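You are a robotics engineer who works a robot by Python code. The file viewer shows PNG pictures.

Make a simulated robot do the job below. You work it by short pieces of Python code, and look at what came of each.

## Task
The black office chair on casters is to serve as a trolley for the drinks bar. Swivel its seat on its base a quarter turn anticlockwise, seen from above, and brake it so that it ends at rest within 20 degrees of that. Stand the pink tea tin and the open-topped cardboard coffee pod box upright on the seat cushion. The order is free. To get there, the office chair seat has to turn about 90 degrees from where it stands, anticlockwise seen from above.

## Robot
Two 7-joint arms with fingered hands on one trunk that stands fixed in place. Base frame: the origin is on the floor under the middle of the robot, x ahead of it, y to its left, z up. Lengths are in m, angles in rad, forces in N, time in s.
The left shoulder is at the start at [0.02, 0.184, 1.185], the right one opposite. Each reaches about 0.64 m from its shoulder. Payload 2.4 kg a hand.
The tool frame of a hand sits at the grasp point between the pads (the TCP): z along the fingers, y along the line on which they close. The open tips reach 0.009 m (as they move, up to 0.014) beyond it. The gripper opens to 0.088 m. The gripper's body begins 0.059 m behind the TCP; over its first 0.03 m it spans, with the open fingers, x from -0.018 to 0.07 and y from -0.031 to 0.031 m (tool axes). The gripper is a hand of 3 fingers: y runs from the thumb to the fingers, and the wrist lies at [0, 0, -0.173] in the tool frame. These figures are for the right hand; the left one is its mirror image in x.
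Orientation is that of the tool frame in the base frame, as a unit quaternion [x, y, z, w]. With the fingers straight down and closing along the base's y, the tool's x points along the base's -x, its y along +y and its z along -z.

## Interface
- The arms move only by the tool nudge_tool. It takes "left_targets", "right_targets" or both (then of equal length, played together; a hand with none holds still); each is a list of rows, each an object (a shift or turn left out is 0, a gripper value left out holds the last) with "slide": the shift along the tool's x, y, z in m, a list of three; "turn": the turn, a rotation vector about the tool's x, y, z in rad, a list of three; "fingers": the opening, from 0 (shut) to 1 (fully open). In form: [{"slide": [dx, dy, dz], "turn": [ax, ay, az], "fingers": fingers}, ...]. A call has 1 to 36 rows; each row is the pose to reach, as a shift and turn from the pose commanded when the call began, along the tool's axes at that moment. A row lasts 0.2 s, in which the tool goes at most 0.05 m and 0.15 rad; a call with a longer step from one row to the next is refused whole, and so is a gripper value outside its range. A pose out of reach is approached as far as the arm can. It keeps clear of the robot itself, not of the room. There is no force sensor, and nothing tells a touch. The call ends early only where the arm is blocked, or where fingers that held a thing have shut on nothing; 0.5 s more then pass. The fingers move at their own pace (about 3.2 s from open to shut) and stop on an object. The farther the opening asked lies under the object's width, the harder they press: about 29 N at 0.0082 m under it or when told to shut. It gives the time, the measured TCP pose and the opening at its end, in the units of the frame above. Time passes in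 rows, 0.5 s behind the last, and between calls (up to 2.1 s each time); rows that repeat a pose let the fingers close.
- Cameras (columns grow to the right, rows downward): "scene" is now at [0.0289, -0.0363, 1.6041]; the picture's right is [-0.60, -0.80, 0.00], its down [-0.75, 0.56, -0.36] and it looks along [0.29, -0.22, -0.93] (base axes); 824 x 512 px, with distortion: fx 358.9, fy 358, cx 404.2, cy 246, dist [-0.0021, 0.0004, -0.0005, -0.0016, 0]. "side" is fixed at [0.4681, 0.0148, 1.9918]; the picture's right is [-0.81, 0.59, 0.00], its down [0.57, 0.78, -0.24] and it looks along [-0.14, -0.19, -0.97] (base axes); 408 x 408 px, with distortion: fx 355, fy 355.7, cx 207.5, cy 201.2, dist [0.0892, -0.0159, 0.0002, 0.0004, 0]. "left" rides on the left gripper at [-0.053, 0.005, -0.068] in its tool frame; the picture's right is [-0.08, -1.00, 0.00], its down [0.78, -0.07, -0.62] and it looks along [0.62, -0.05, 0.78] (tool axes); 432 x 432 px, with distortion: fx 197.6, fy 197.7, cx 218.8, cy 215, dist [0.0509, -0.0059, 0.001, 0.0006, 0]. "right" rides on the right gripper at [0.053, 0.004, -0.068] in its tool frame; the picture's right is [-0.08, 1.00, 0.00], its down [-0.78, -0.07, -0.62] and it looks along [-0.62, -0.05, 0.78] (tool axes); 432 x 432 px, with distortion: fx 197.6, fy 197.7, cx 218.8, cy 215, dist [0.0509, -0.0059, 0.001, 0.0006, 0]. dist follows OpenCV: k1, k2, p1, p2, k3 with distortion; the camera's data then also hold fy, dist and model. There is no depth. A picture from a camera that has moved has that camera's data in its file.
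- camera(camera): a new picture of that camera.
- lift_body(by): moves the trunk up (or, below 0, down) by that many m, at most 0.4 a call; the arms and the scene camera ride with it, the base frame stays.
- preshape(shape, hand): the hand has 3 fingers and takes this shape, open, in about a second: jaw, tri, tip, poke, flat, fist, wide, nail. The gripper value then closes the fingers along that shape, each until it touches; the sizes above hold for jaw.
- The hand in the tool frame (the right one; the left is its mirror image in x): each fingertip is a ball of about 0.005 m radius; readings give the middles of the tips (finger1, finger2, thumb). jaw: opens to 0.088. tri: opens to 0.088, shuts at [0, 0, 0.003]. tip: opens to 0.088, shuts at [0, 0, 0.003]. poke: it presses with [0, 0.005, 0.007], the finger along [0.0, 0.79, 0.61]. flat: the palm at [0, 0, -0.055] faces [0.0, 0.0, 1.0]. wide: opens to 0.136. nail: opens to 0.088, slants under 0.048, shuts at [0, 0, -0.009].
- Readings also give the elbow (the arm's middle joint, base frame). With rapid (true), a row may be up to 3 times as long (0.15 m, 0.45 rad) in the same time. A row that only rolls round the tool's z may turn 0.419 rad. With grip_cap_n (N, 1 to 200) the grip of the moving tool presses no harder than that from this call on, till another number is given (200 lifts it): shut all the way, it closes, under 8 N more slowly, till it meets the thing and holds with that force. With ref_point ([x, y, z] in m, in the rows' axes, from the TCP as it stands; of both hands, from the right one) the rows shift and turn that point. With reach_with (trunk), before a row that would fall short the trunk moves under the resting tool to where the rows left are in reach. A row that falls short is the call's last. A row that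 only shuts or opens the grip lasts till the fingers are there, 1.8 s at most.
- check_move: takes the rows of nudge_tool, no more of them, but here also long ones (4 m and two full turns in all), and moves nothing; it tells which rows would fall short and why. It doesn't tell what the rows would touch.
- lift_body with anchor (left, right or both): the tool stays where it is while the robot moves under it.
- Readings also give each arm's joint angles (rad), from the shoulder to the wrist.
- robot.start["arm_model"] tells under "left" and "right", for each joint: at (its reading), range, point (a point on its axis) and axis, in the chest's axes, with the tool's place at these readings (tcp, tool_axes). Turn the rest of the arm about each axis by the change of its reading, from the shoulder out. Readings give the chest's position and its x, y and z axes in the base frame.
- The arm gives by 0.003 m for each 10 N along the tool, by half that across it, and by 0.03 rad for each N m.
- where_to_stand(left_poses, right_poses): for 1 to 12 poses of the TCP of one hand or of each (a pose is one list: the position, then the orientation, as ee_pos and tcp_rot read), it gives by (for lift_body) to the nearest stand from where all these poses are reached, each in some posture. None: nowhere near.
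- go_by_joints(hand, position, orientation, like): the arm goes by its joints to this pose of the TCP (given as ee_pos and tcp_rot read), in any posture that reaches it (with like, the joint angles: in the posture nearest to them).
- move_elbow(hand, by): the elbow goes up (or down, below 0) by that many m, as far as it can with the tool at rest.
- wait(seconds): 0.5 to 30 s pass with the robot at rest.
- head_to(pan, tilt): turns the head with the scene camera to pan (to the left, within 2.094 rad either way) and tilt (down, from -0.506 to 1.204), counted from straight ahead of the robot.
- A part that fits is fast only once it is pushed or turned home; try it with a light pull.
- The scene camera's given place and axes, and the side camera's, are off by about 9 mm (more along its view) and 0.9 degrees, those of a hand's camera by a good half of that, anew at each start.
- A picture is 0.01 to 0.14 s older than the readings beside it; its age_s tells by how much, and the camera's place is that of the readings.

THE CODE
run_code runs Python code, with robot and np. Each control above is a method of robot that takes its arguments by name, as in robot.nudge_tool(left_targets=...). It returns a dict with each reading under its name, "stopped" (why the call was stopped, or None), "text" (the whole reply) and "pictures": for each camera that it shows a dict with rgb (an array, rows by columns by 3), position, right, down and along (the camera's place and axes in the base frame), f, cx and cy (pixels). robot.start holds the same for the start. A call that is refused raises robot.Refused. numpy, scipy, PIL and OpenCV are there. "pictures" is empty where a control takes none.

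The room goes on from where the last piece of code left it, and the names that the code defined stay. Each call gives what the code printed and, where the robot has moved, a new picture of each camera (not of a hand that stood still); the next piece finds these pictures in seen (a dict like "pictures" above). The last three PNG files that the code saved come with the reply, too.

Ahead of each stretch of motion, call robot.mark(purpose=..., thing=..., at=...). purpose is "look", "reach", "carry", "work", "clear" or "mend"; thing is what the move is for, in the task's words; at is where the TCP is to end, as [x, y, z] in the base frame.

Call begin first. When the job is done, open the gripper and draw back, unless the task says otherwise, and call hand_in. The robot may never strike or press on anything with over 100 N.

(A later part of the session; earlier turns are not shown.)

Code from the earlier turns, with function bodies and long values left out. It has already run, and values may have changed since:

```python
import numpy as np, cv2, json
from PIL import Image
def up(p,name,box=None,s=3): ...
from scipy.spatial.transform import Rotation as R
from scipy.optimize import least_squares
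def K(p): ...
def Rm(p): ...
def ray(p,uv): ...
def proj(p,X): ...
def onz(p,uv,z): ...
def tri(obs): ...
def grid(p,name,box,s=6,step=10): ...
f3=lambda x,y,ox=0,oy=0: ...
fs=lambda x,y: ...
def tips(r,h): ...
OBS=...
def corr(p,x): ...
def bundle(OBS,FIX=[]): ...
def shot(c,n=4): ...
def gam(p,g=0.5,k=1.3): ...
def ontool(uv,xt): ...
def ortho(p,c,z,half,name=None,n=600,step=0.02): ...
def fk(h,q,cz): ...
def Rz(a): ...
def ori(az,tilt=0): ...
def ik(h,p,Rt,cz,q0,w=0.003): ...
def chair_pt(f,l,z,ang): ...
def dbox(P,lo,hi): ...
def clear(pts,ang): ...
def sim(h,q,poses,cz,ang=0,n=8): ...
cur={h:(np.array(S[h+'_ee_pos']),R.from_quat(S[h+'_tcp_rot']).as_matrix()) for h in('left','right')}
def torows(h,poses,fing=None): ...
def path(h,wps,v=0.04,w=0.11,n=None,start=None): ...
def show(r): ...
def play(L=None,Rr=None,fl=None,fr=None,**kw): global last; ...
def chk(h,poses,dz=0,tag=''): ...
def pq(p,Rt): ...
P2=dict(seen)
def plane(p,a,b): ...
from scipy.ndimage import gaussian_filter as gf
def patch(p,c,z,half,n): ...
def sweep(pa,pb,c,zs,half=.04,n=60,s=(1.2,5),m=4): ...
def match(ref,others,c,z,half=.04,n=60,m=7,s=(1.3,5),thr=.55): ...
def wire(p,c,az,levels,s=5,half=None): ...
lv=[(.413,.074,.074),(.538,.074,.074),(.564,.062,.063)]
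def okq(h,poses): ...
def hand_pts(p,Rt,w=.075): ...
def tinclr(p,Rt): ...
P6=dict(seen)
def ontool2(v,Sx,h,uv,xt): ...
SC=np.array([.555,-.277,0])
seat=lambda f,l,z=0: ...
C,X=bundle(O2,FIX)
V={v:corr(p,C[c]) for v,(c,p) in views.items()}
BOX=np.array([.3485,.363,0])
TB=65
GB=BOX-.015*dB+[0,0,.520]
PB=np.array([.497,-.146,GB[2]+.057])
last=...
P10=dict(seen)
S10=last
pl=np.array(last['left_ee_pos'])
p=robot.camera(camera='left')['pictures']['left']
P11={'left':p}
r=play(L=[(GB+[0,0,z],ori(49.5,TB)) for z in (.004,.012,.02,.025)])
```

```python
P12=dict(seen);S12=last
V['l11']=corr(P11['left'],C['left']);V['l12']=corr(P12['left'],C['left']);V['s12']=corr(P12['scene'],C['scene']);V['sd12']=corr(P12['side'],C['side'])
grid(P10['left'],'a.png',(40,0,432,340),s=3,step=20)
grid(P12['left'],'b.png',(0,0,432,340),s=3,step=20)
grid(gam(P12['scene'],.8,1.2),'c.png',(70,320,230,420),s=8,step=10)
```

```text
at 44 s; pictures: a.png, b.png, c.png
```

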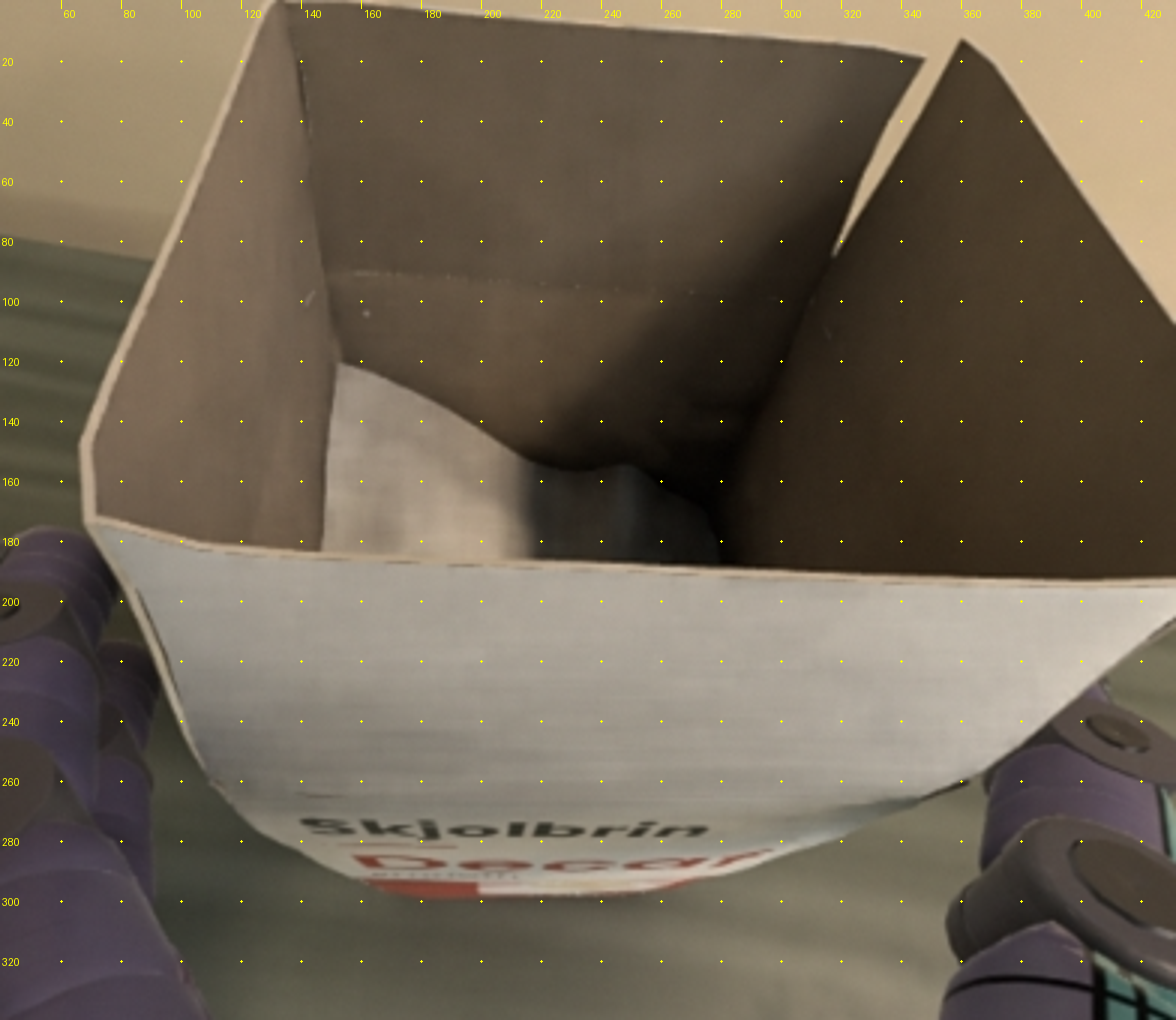

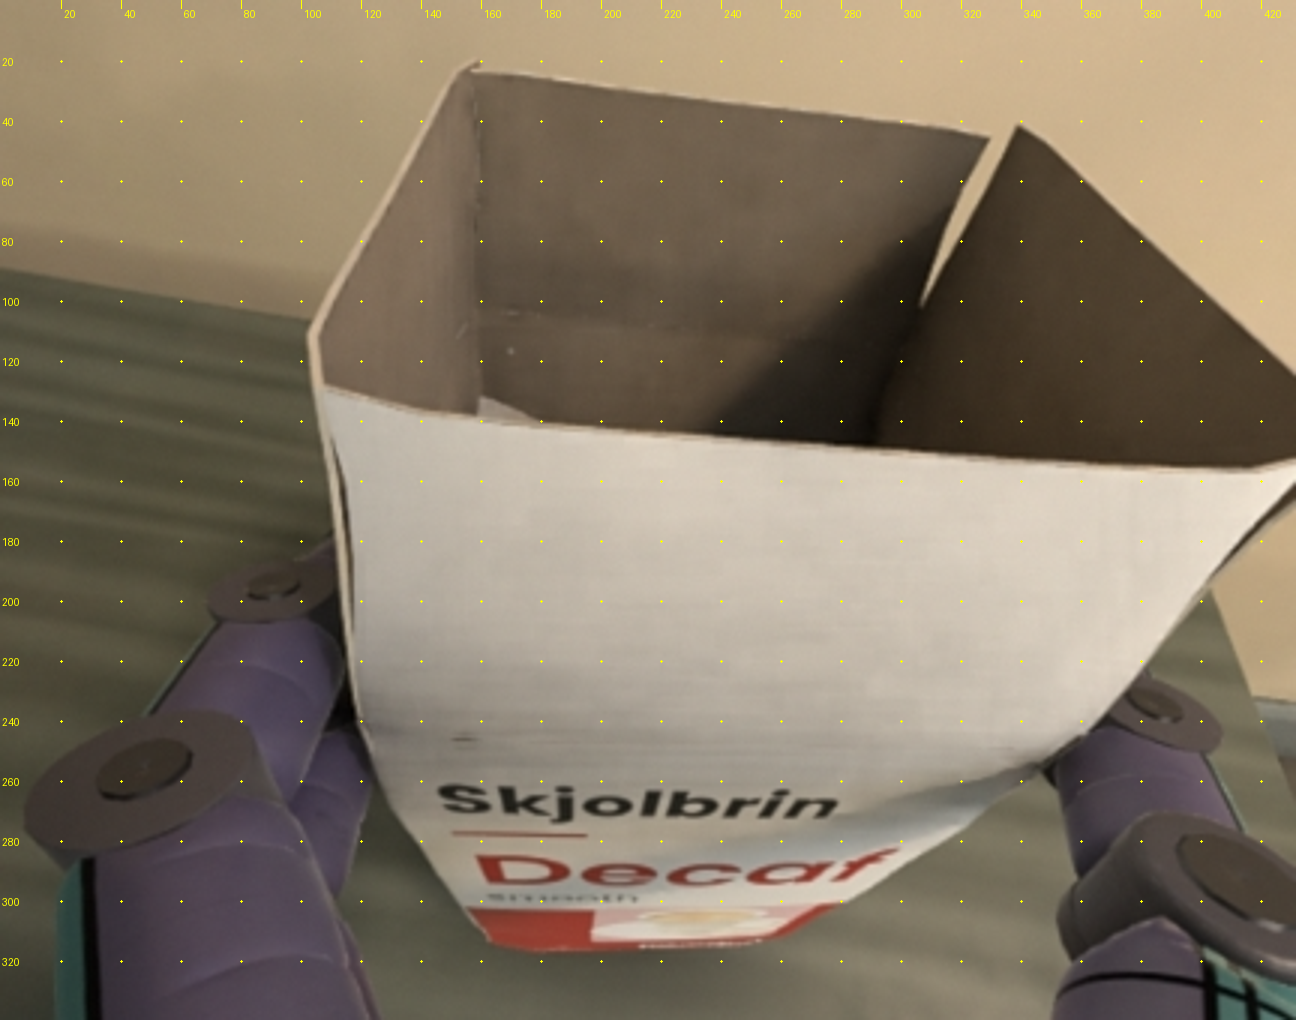

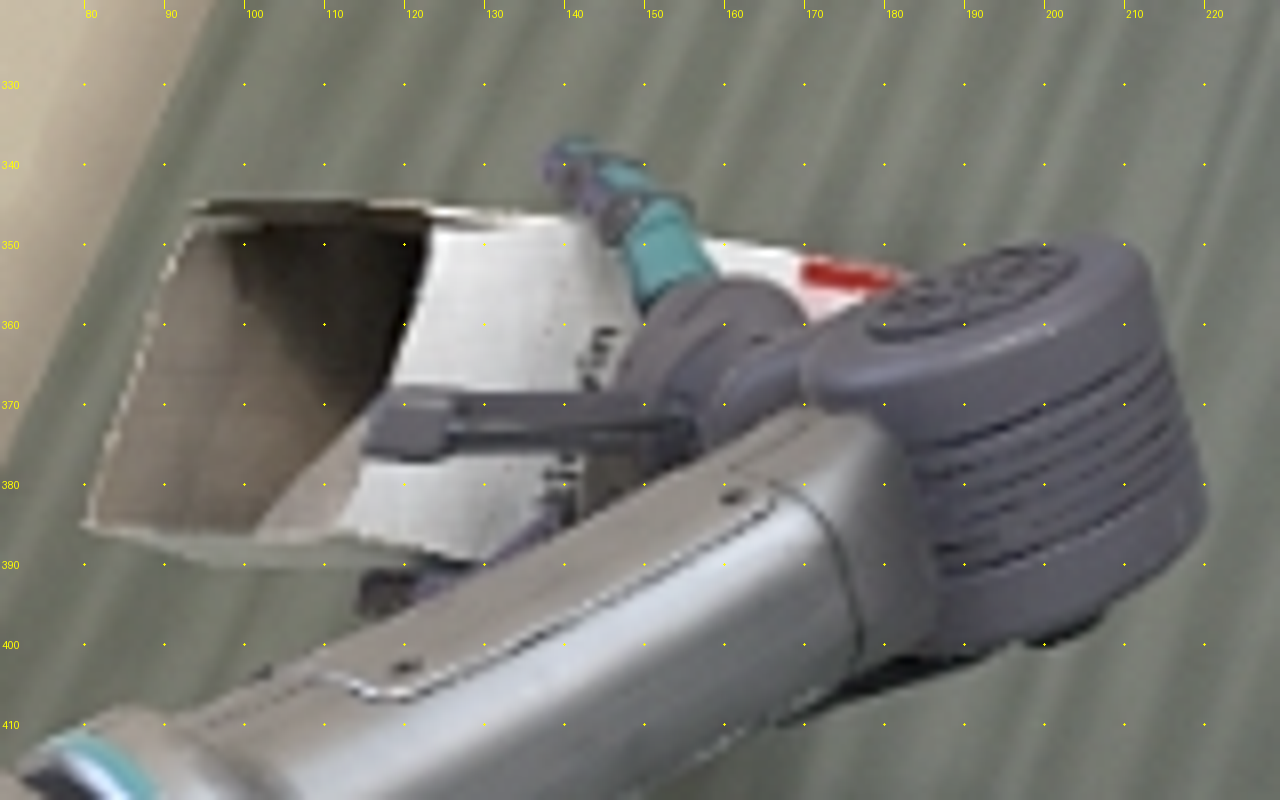

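```python
RB=Rz(49.5);OB=BOX+[0,0,.412]
def onbox(uv,ax,val):
    o,d=ray(V['l10'],uv);o=RB.T@(o-OB);d=RB.T@d;return o+d*(val-o[ax])/d[ax]
tb=lambda a,b:RB.T@(tri([(V['l10'],a),(V['r6'],b)])[0]-OB)
def via6(a,b):
    q=tb(a,b);return onbox(a,2,q[2])
BM={'tipR':onbox((360.3,12.3),2,.1505),'farR':onbox((348,19),2,.148),'notch':onbox((317.5,85),0,.036),'dot':onbox((161.7,104),0,.036),'kinkL':onbox((68.5,147),2,.151),'nearL':onbox((71.5,171.7),2,.1505),
'mark':onbox((146,264.7),2,.125),'lineL':via6((147,280.5),(417,128)),'lineR':via6((191.5,282),(395.5,131.5)),'f':via6((297,283),(335.5,118)),'red':via6((199,293.5),(382.5,90)),'farL':onbox((136,0),2,.1485)}
print({k:v.round(4) for k,v in BM.items()})
def boxpose(p,uvs,Sx,x0=None):
    Rl=R.from_quat(Sx['left_tcp_rot']).as_matrix(); pl=np.array(Sx['left_ee_pos'])
    R10=R.from_quat(S10['left_tcp_rot']).as_matrix(); p10=np.array(S10['left_ee_pos'])
    Rn=Rl@R10.T@RB;on=pl+Rl@R10.T@(OB-p10)
    M=np.array([BM[k] for k in uvs]);U=np.array(list(uvs.values()))
    f=lambda x:(proj(p,M@(Rn@R.from_rotvec(x[3:]).as_matrix()).T+on+x[:3])-U).ravel()
    o=least_squares(f,np.zeros(6),loss='soft_l1');Rb=Rn@R.from_rotvec(o.x[3:]).as_matrix();ob=on+o.x[:3]
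    print('res',o.fun.round(1),'\nrel rot deg',np.degrees(o.x[3:]).round(1),'bottom',ob.round(4),'up',Rb[:,2].round(3),'corner z',[(ob+Rb@[a*.037,b*.037,0])[2].round(4) for a in(1,-1) for b in(1,-1)])
    print('tcp in box',(Rb.T@(pl-ob)).round(4),'tips',((tips(Sx,'left')-ob)@Rb).round(4).tolist())
    return ob,Rb
ob,Rb=boxpose(V['l12'],{'tipR':(339,40.7),'farR':(329.7,45.5),'notch':(306.7,101.5),'dot':(170,116.5),'kinkL':(104,111),'nearL':(107.5,128),'mark':(154,246),'lineL':(150.5,277),'lineR':(195,278),'f':(299,283),'red':(197.5,303),'farL':(157,23.3)},S12)
```

```text
{'tipR': array([ 0.0339, -0.0311,  0.1505]), 'farR': array([ 0.0366, -0.0298,  0.148 ]), 'notch': array([ 0.036 , -0.0307,  0.1286]), 'dot': array([0.036 , 0.0351, 0.1145]), 'kinkL': array([-0.0271,  0.0337,  0.151 ]), 'nearL': array([-0.0313,  0.0322,  0.1505]), 'mark': array([-0.0393,  0.0262,  0.125 ]), 'lineL': array([-0.0392,  0.0324,  0.0975]), 'lineR': array([-0.0394,  0.0161,  0.0979]), 'f': array([-0.035 , -0.0345,  0.0763]), 'red': array([-0.0394,  0.0136,  0.0536]), 'farL': array([0.0313, 0.0354, 0.1485])}
res [ 0.6  0.6  0.1  1.5  0.2 -0.1 -2.3 -0.9 -0.1 -0.4 -0.6  0.8  4.  -2.4 -0.2 -0.4  0.9 -0.2 -0.   3.1  1.  -0.2 -2.7  0.1] 
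rel rot deg [2.  8.1 0.7] bottom [0.3402 0.3548 0.4342] up [0.114 0.081 0.99 ] corner z [np.float64(0.4305), np.float64(0.4278), np.float64(0.4405), np.float64(0.4378)]
tcp in box [-0.0189  0.0031  0.1114] tips [[-0.0129, 0.0438, 0.1165], [-0.0159, 0.0425, 0.1014], [-0.0179, -0.0481, 0.1127]]
at 44 s; pictures: none, as the robot has not moved
```

```python
Lp=[cur['left']]+path('left',[((.375,.29,.565),ori(36,TB+3))],v=.025,w=.08)
print(okq('left',Lp))
robot.mark(purpose='carry',thing='coffee pod box',at=PB.tolist())
r=play(L=Lp,fl=.38,grip_cap_n=22);print(r['left_fingertips'])
```

```text
every row is in reach
t 46.6 stopped None chest [0.0004, -0.0001, 0.7925]
left [0.3754, 0.2909, 0.5655] cmd [0.375 0.29  0.565] rot err [-0.001 -0.001  0.003] open 0.0754 q [1.726, 0.745, 0.567, 2.087, 0.206, 1.618, 0.942] elb [0.2052, 0.3366, 0.8]
right [0.3863, -0.3096, 0.7587] cmd [ 0.385 -0.31   0.76 ] rot err [0.001 0.001 0.   ] open 0.1087 q [2.375, 1.131, 1.038, 1.901, -1.74, -1.415, -0.419] elb [0.1132, -0.3914, 0.8713]
[[-0.0078, 0.0388, 0.004], [0.0087, 0.039, 0.0044], [0.0003, -0.0468, 0.0035]]
at 47 s; pictures: scene, left, side
```

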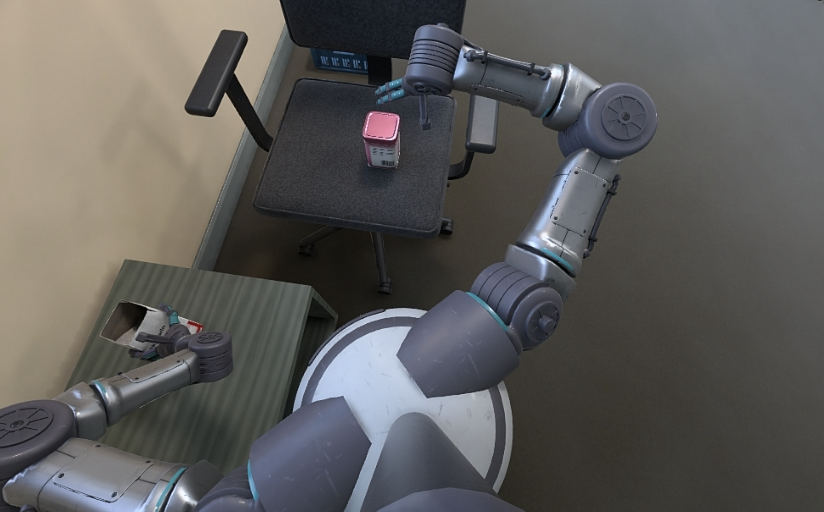

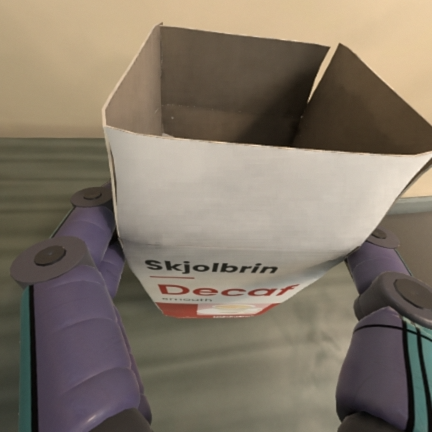

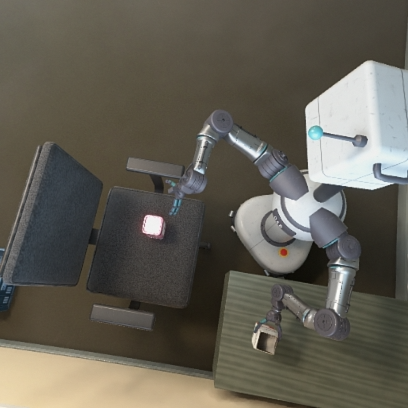

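```python
UV12={'tipR':(339,40.7),'farR':(329.7,45.5),'notch':(306.7,101.5),'dot':(170,116.5),'kinkL':(104,111),'nearL':(107.5,128),'mark':(154,246),'lineL':(150.5,277),'lineR':(195,278),'f':(299,283),'red':(197.5,303),'farL':(157,23.3)}
def track(p,m=14,h=7):
    a=P12['left']['rgb'].astype(np.float32).mean(2);b=p['rgb'].astype(np.float32).mean(2);o={}
    for k,(u,v) in UV12.items():
        i,j=int(round(v)),int(round(u))
        M=cv2.matchTemplate(b[i-h-m:i+h+m+1,j-h-m:j+h+m+1],a[i-h:i+h+1,j-h:j+h+1],cv2.TM_CCOEFF_NORMED);y,x=np.unravel_index(M.argmax(),M.shape)
        if M.max()>.85 and 0<min(y,x) and max(y,x)<2*m:
            sub=lambda l,c_,r:(l-r)/(2*(l-2*c_+r)); o[k]=(u+x-m+sub(*M[y,x-1:x+2]),v+y-m+sub(*M[y-1:y+2,x]))
    print({k:np.round(np.array(o[k])-UV12[k],1).tolist() for k in o});return o
P13=dict(seen);S13=last
ob,Rb=boxpose(corr(P13['left'],C['left']),track(P13['left']),last)
def handfor(ob,Rb,Sx,tgt,az):
    Rl=R.from_quat(Sx['left_tcp_rot']).as_matrix(); pl=np.array(Sx['left_ee_pos'])
    T=Rz(az)@Rb.T; return np.array(tgt)+T@(pl-ob),T@Rl
for tg in [(.512,-.157),(.52,-.162)]:
    pf,Rf=handfor(ob,Rb,last,[*tg,.469],-43)
    print(pf.round(4),np.degrees(np.arccos(-Rf[2,2])),((np.array([*tg,0])-SC)@Rz(134)).round(3),np.linalg.norm(pf-.173*Rf[:,2]-[.02,.184,.792]))
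    wp=[((.44,.16,.615),ori(10,69)),((.48,.0,.63),ori(-20,71)),(pf+[-.002,.012,.04],Rf),(pf+[0,0,.007],Rf)]
    print(okq('left',path('left',wp,v=.028,w=.09)+[(pf-[0,0,.006],Rf)]))
    sim('left',np.array(last['left_joint angles']),wp,.792,89)
```

```text
{'tipR': [0.3, 1.1], 'farR': [0.5, 1.3], 'notch': [0.8, 0.5], 'dot': [2.1, 0.9], 'lineL': [-0.1, -1.2], 'lineR': [-1.6, -0.7], 'f': [1.0, 1.1], 'red': [-0.4, 0.7], 'farL': [2.8, 1.8]}
res [ 0.5  0.1  0.   1.   0.3  0.1 -2.6 -0.9 -0.6 -0.9  2.  -0.6  0.1  3.2  1.5 -0.2 -3.4  0.2] 
rel rot deg [ 1.6  8.7 -0.2] bottom [0.3824 0.2938 0.4552] up [0.091 0.039 0.995] corner z [np.float64(0.4525), np.float64(0.4508), np.float64(0.4596), np.float64(0.4579)]
tcp in box [-0.018   0.0044  0.109 ] tips [[-0.0118, 0.0433, 0.1144], [-0.0161, 0.0431, 0.0984], [-0.0149, -0.0425, 0.1088]]
[ 0.5018 -0.1416  0.578 ] 73.5544035567945 [ 0.116 -0.052  0.   ] 0.450149667924411
every row is in reach
[0.44  0.16  0.615] q [1.85 0.5  0.69 2.02 0.21 1.35 0.75] err 0.0000 elb [0.235 0.284 0.832] clr [0.684 0.409]
[0.48 0.   0.63] q [1.8  0.2  0.81 1.66 0.06 0.89 0.67] err 0.0000 elb [0.256 0.212 0.828] clr [0.598 0.343]
[ 0.5   -0.13   0.618] q [ 1.51 -0.09  1.01  0.99 -0.37  0.32  0.77] err 0.0000 elb [0.255 0.141 0.765] clr [0.51 0.28]
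[ 0.502 -0.142  0.585] q [ 1.33 -0.17  1.13  0.74 -0.6   0.23  0.82] err 0.0000 elb [0.242 0.12  0.725] clr [0.5   0.278]
[ 0.5098 -0.1466  0.578 ] 73.5544035567945 [ 0.107 -0.055  0.   ] 0.45893573979625446
every row is in reach
[0.44  0.16  0.615] q [1.85 0.5  0.69 2.02 0.21 1.35 0.75] err 0.0000 elb [0.235 0.284 0.832] clr [0.684 0.409]
[0.48 0.   0.63] q [1.8  0.2  0.81 1.66 0.06 0.89 0.67] err 0.0000 elb [0.256 0.212 0.828] clr [0.598 0.343]
[ 0.508 -0.135  0.618] q [ 1.47 -0.13  1.05  0.87 -0.4   0.25  0.77] err 0.0001 elb [0.252 0.132 0.757] clr [0.501 0.272]
[ 0.51  -0.147  0.585] q [ 1.24 -0.23  1.34  0.56 -0.78  0.1   0.78] err 0.0001 elb [0.232 0.104 0.712] clr [0.491 0.271]
at 47 s; pictures: scene, side
```

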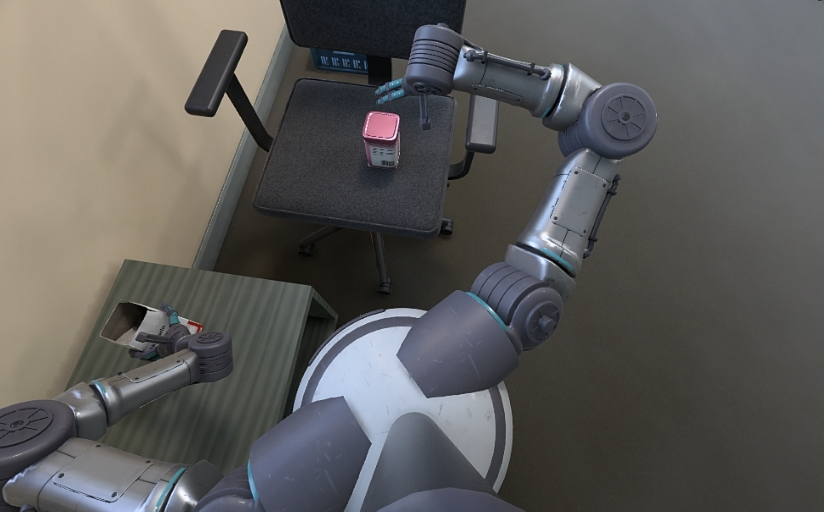

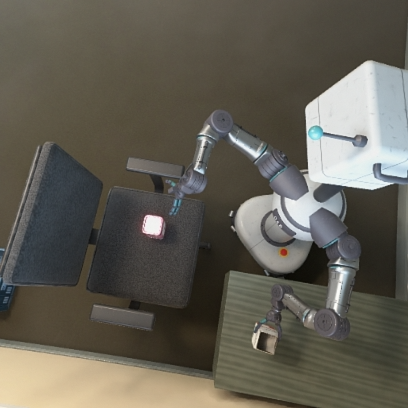

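```python
TG=[.512,-.157,.469]
pf,Rf=handfor(ob,Rb,last,TG,-43)
wp=[((.44,.16,.615),ori(10,69)),((.48,.0,.63),ori(-20,71)),(pf+[-.002,.012,.04],Rf),(pf+[0,0,.007],Rf)]
Lp=path('left',wp,v=.028,w=.09)
robot.mark(purpose='carry',thing='coffee pod box',at=pf.tolist())
r=play(L=Lp);print(r['left_fingertips'])
p=robot.camera(camera='left')['pictures']['left']
ob,Rb=boxpose(corr(p,C['left']),track(p),last)
```

```text
t 51.3 stopped None chest [0.0005, -0.0002, 0.7925]
left [0.5, -0.1395, 0.5841] cmd [ 0.5018 -0.1416  0.585 ] rot err [ 0.003 -0.004  0.007] open 0.0756 q [1.342, -0.166, 1.101, 0.771, -0.564, 0.253, 0.81] elb [0.2462, 0.1223, 0.7293]
right [0.3857, -0.3094, 0.7586] cmd [ 0.385 -0.31   0.76 ] rot err [0.001 0.001 0.   ] open 0.1087 q [2.377, 1.133, 1.038, 1.899, -1.74, -1.417, -0.424] elb [0.1132, -0.3914, 0.8713]
[[-0.008, 0.038, 0.0038], [0.0087, 0.039, 0.0044], [0.0005, -0.048, 0.0021]]
{'notch': [2.2, 2.3], 'mark': [-0.7, -3.0], 'lineL': [0.1, -1.7], 'lineR': [-0.5, -0.7], 'red': [0.2, 2.0]}
res [-0.   0.1  0.5 -0.5 -1.1  0.4 -0.4  0.8  1.5 -1.1] 
rel rot deg [ 0.4  8.6 -1.1] bottom [ 0.5111 -0.1568  0.4742] up [0.007 0.013 1.   ] corner z [np.float64(0.4738), np.float64(0.4749), np.float64(0.4736), np.float64(0.4746)]
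tcp in box [-0.0196  0.0033  0.11  ] tips [[-0.0142, 0.0415, 0.1164], [-0.0184, 0.0423, 0.1002], [-0.017, -0.0446, 0.1092]]
at 51 s; pictures: scene, left, side
```

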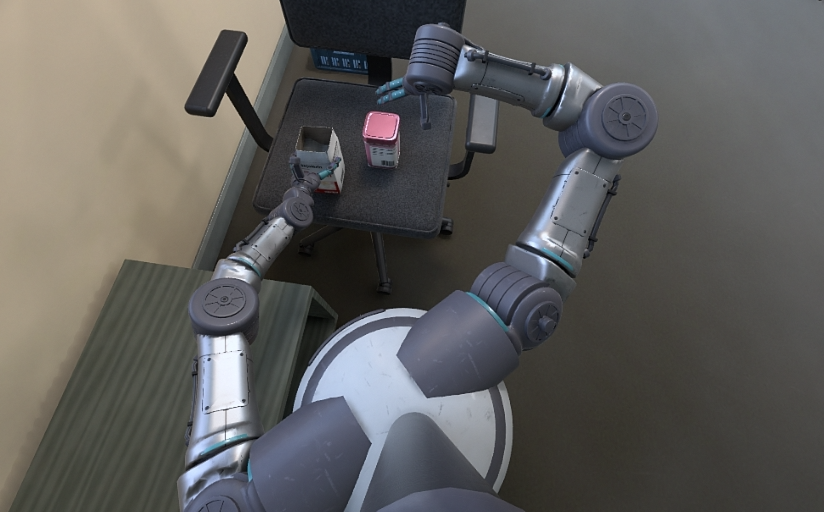

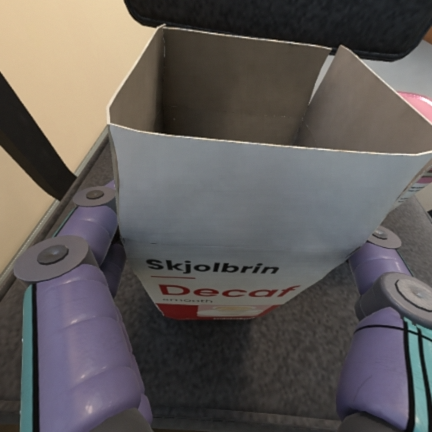

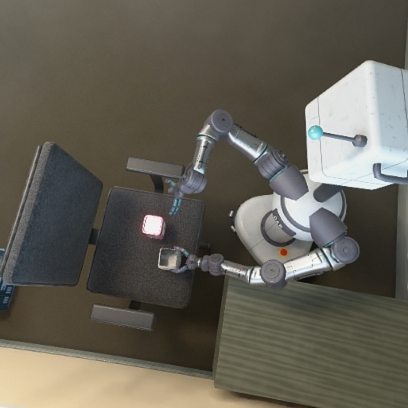

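```python
r=play(L=[(pf+[0,0,z],Rf) for z in (.004,.001,-.0005)]);print(r['left_fingertips'])
p=robot.camera(camera='left')['pictures']['left'];up(p,'l.png',s=2)
ob,Rb=boxpose(corr(p,C['left']),track(p),last)
```

```text
t 52.4 stopped None chest [0.0005, -0.0003, 0.7925]
left [0.5005, -0.1404, 0.5789] cmd [ 0.5018 -0.1416  0.5775] rot err [ 0.002 -0.003 -0.003] open 0.0756 q [1.297, -0.171, 1.155, 0.724, -0.663, 0.222, 0.836] elb [0.2394, 0.1221, 0.7202]
right [0.3857, -0.3094, 0.7585] cmd [ 0.385 -0.31   0.76 ] rot err [0.001 0.001 0.   ] open 0.1087 q [2.377, 1.133, 1.038, 1.899, -1.74, -1.417, -0.424] elb [0.1132, -0.3914, 0.8713]
[[-0.008, 0.038, 0.0038], [0.0087, 0.039, 0.0044], [0.0005, -0.048, 0.0021]]
{'notch': [3.0, 0.1], 'lineL': [0.2, -1.7], 'lineR': [-0.4, -0.8], 'red': [0.3, 1.5]}
res [-0.   0.2 -1.5 -0.1  0.8  0.1  0.4 -0.4] 
rel rot deg [ 1.8  8.8 -0.3] bottom [ 0.5118 -0.1554  0.4694] up [-0.005 -0.007  1.   ] corner z [np.float64(0.4697), np.float64(0.4691), np.float64(0.4698), np.float64(0.4691)]
tcp in box [-0.0186  0.0042  0.1094] tips [[-0.0126, 0.0423, 0.1149], [-0.0168, 0.0429, 0.0987], [-0.0168, -0.0439, 0.1098]]
at 52 s; pictures: scene, left, side, l.png
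```

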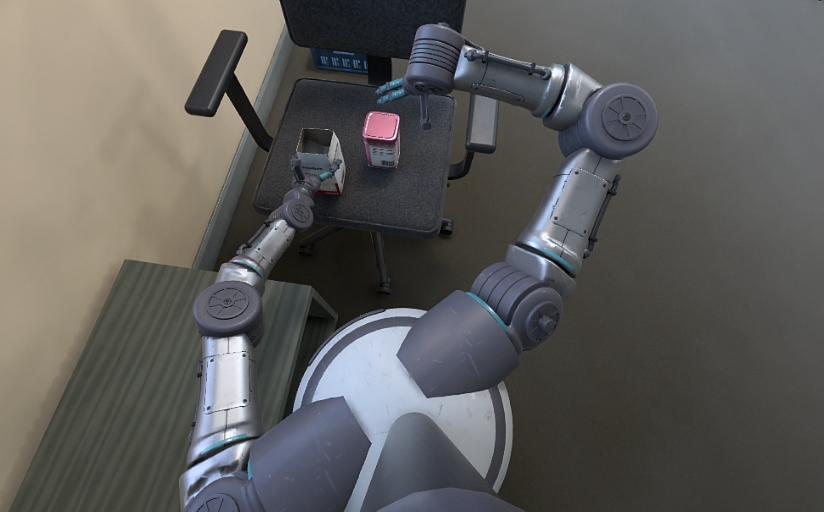

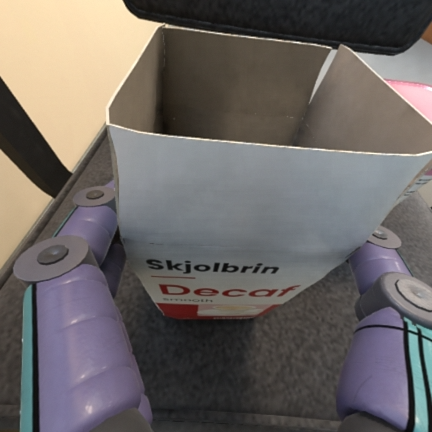

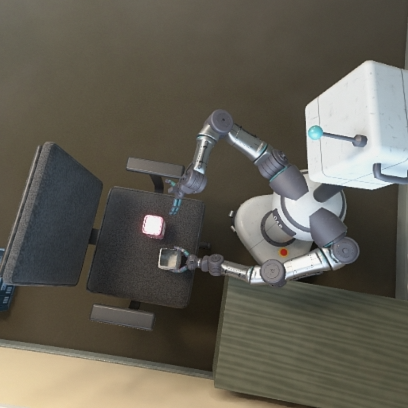

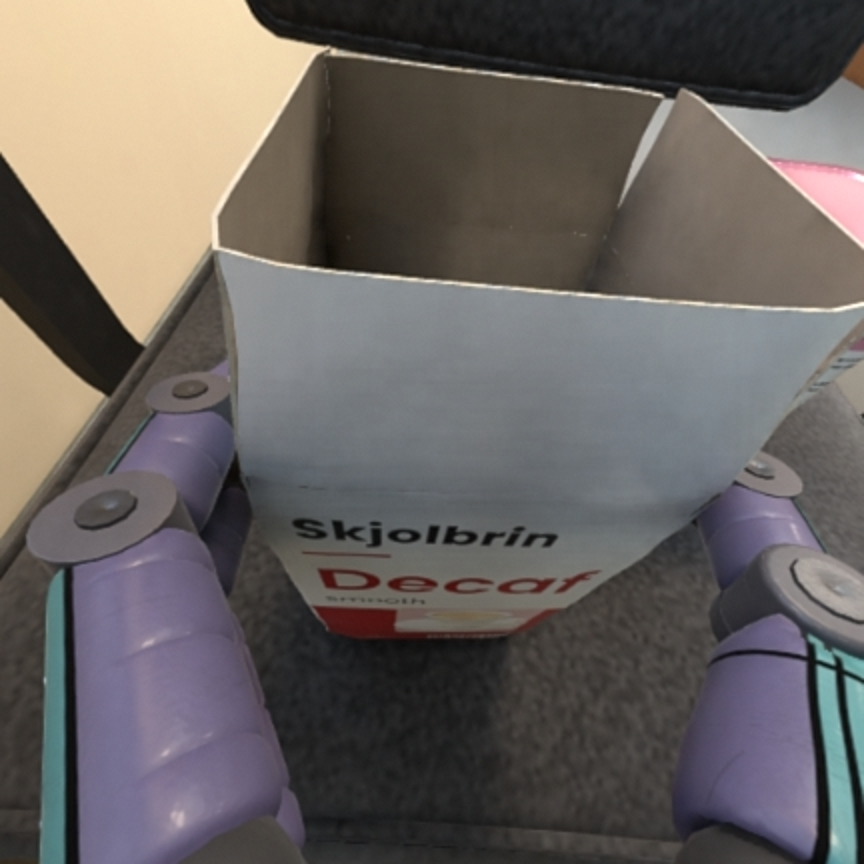

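```python
p0=(pf+[0,0,-.0015],Rf)
restL=(np.array([.39,.0,.67]),ori(-33,70))
Lp=[p0]*6+path('left',[(p0[0]-.055*Rf[:,2],Rf),restL],start=p0,v=.03)
t=okq('left',Lp);print(t)
if t.startswith('every'):
    robot.mark(purpose='clear',thing='coffee pod box',at=restL[0].tolist())
    r=play(L=Lp,fl=.82)
```

```text
every row is in reach
t 55.9 stopped None chest [0.0, -0.001, 0.7923]
left [0.3887, -0.0002, 0.6713] cmd [ 0.39 -0.    0.67] rot err [ 0.002 -0.001 -0.004] open 0.1116 q [1.937, 0.449, 0.883, 2.183, 0.003, 0.949, 0.51] elb [0.2342, 0.2692, 0.8595]
right [0.3856, -0.3093, 0.7587] cmd [ 0.385 -0.31   0.76 ] rot err [0.001 0.001 0.   ] open 0.1087 q [2.379, 1.133, 1.038, 1.897, -1.737, -1.419, -0.424] elb [0.1137, -0.394, 0.8681]
at 56 s; pictures: scene, left, side
```

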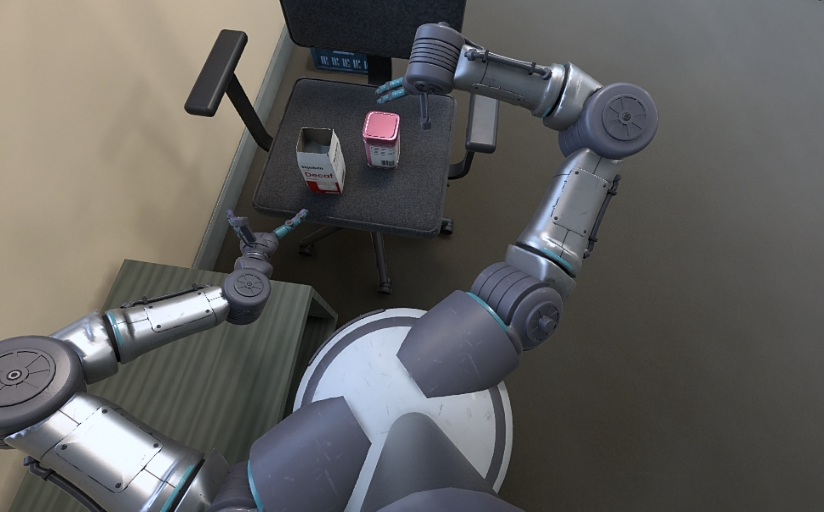

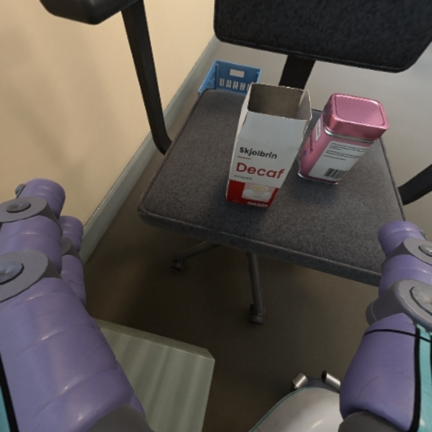

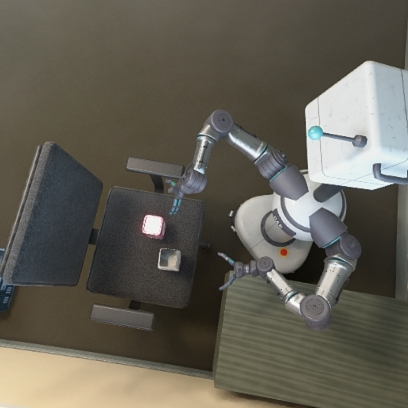

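```python
PF=dict(seen);sdF=corr(PF['side'],C['side']);scF=corr(PF['scene'],C['scene'])
def rp(p,c,ang,z=.466,half=.2,n=120):
    g=np.linspace(-half,half,n);Y,Xx=np.meshgrid(g,g);Q=np.c_[Xx.ravel(),Y.ravel(),np.full(n*n,z)]@Rz(ang).T+c
    uv=proj(p,Q).reshape(n,n,2).astype(np.float32);i=cv2.remap(p['rgb'].astype(np.float32).mean(2),uv[...,0],uv[...,1],cv2.INTER_CUBIC);return np.clip(gf(i,.8)-gf(i,3),-3,3)
a=rp(V['sd'],np.array([.571,-.277,0]),45)[10:-10,10:-10]
print('turn',max((float(cv2.matchTemplate(rp(sdF,SC,45+t),a,cv2.TM_CCOEFF_NORMED).max()),t) for t in np.arange(80,100,.5)))
g=lambda p,b:p['rgb'][b[1]:b[3],b[0]:b[2]].astype(np.float32).mean(2)
print('armrest shift since release px',cv2.phaseCorrelate(g(P6['scene'],(175,20,255,125)),g(PF['scene'],(175,20,255,125)))[0])
print('caster shift px',cv2.phaseCorrelate(g(P2['scene'],(365,255,405,302)),g(PF['scene'],(365,255,405,302)))[0])
up(gam(PF['scene'],.8,1.2),'c.png',(170,0,530,310),3)
```

```text
turn (0.3269446790218353, np.float64(89.5))
armrest shift since release px (-0.20192442777842956, -0.33204261912153754)
caster shift px (0.08789345577688934, -0.04026973899530262)
at 56 s; pictures: c.png
```

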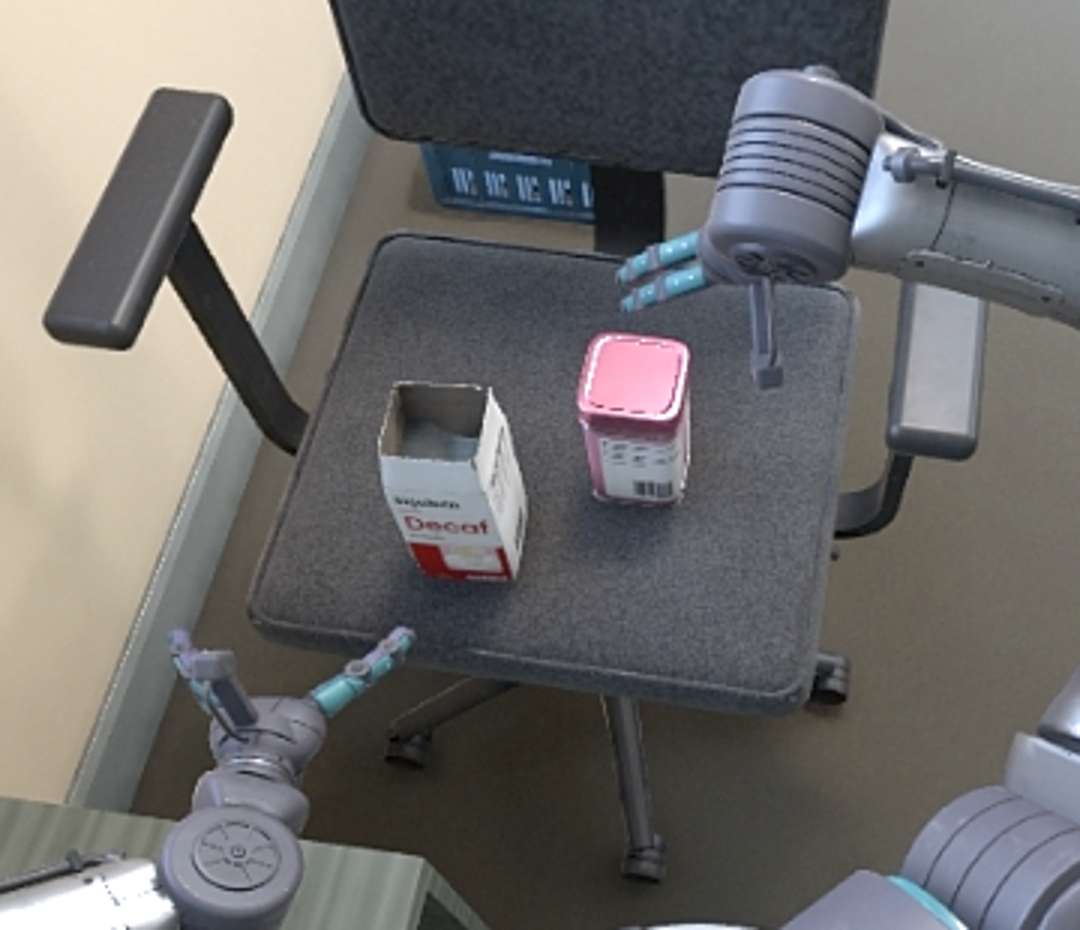

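Request:
hand_in()

```text
Handed in.
```

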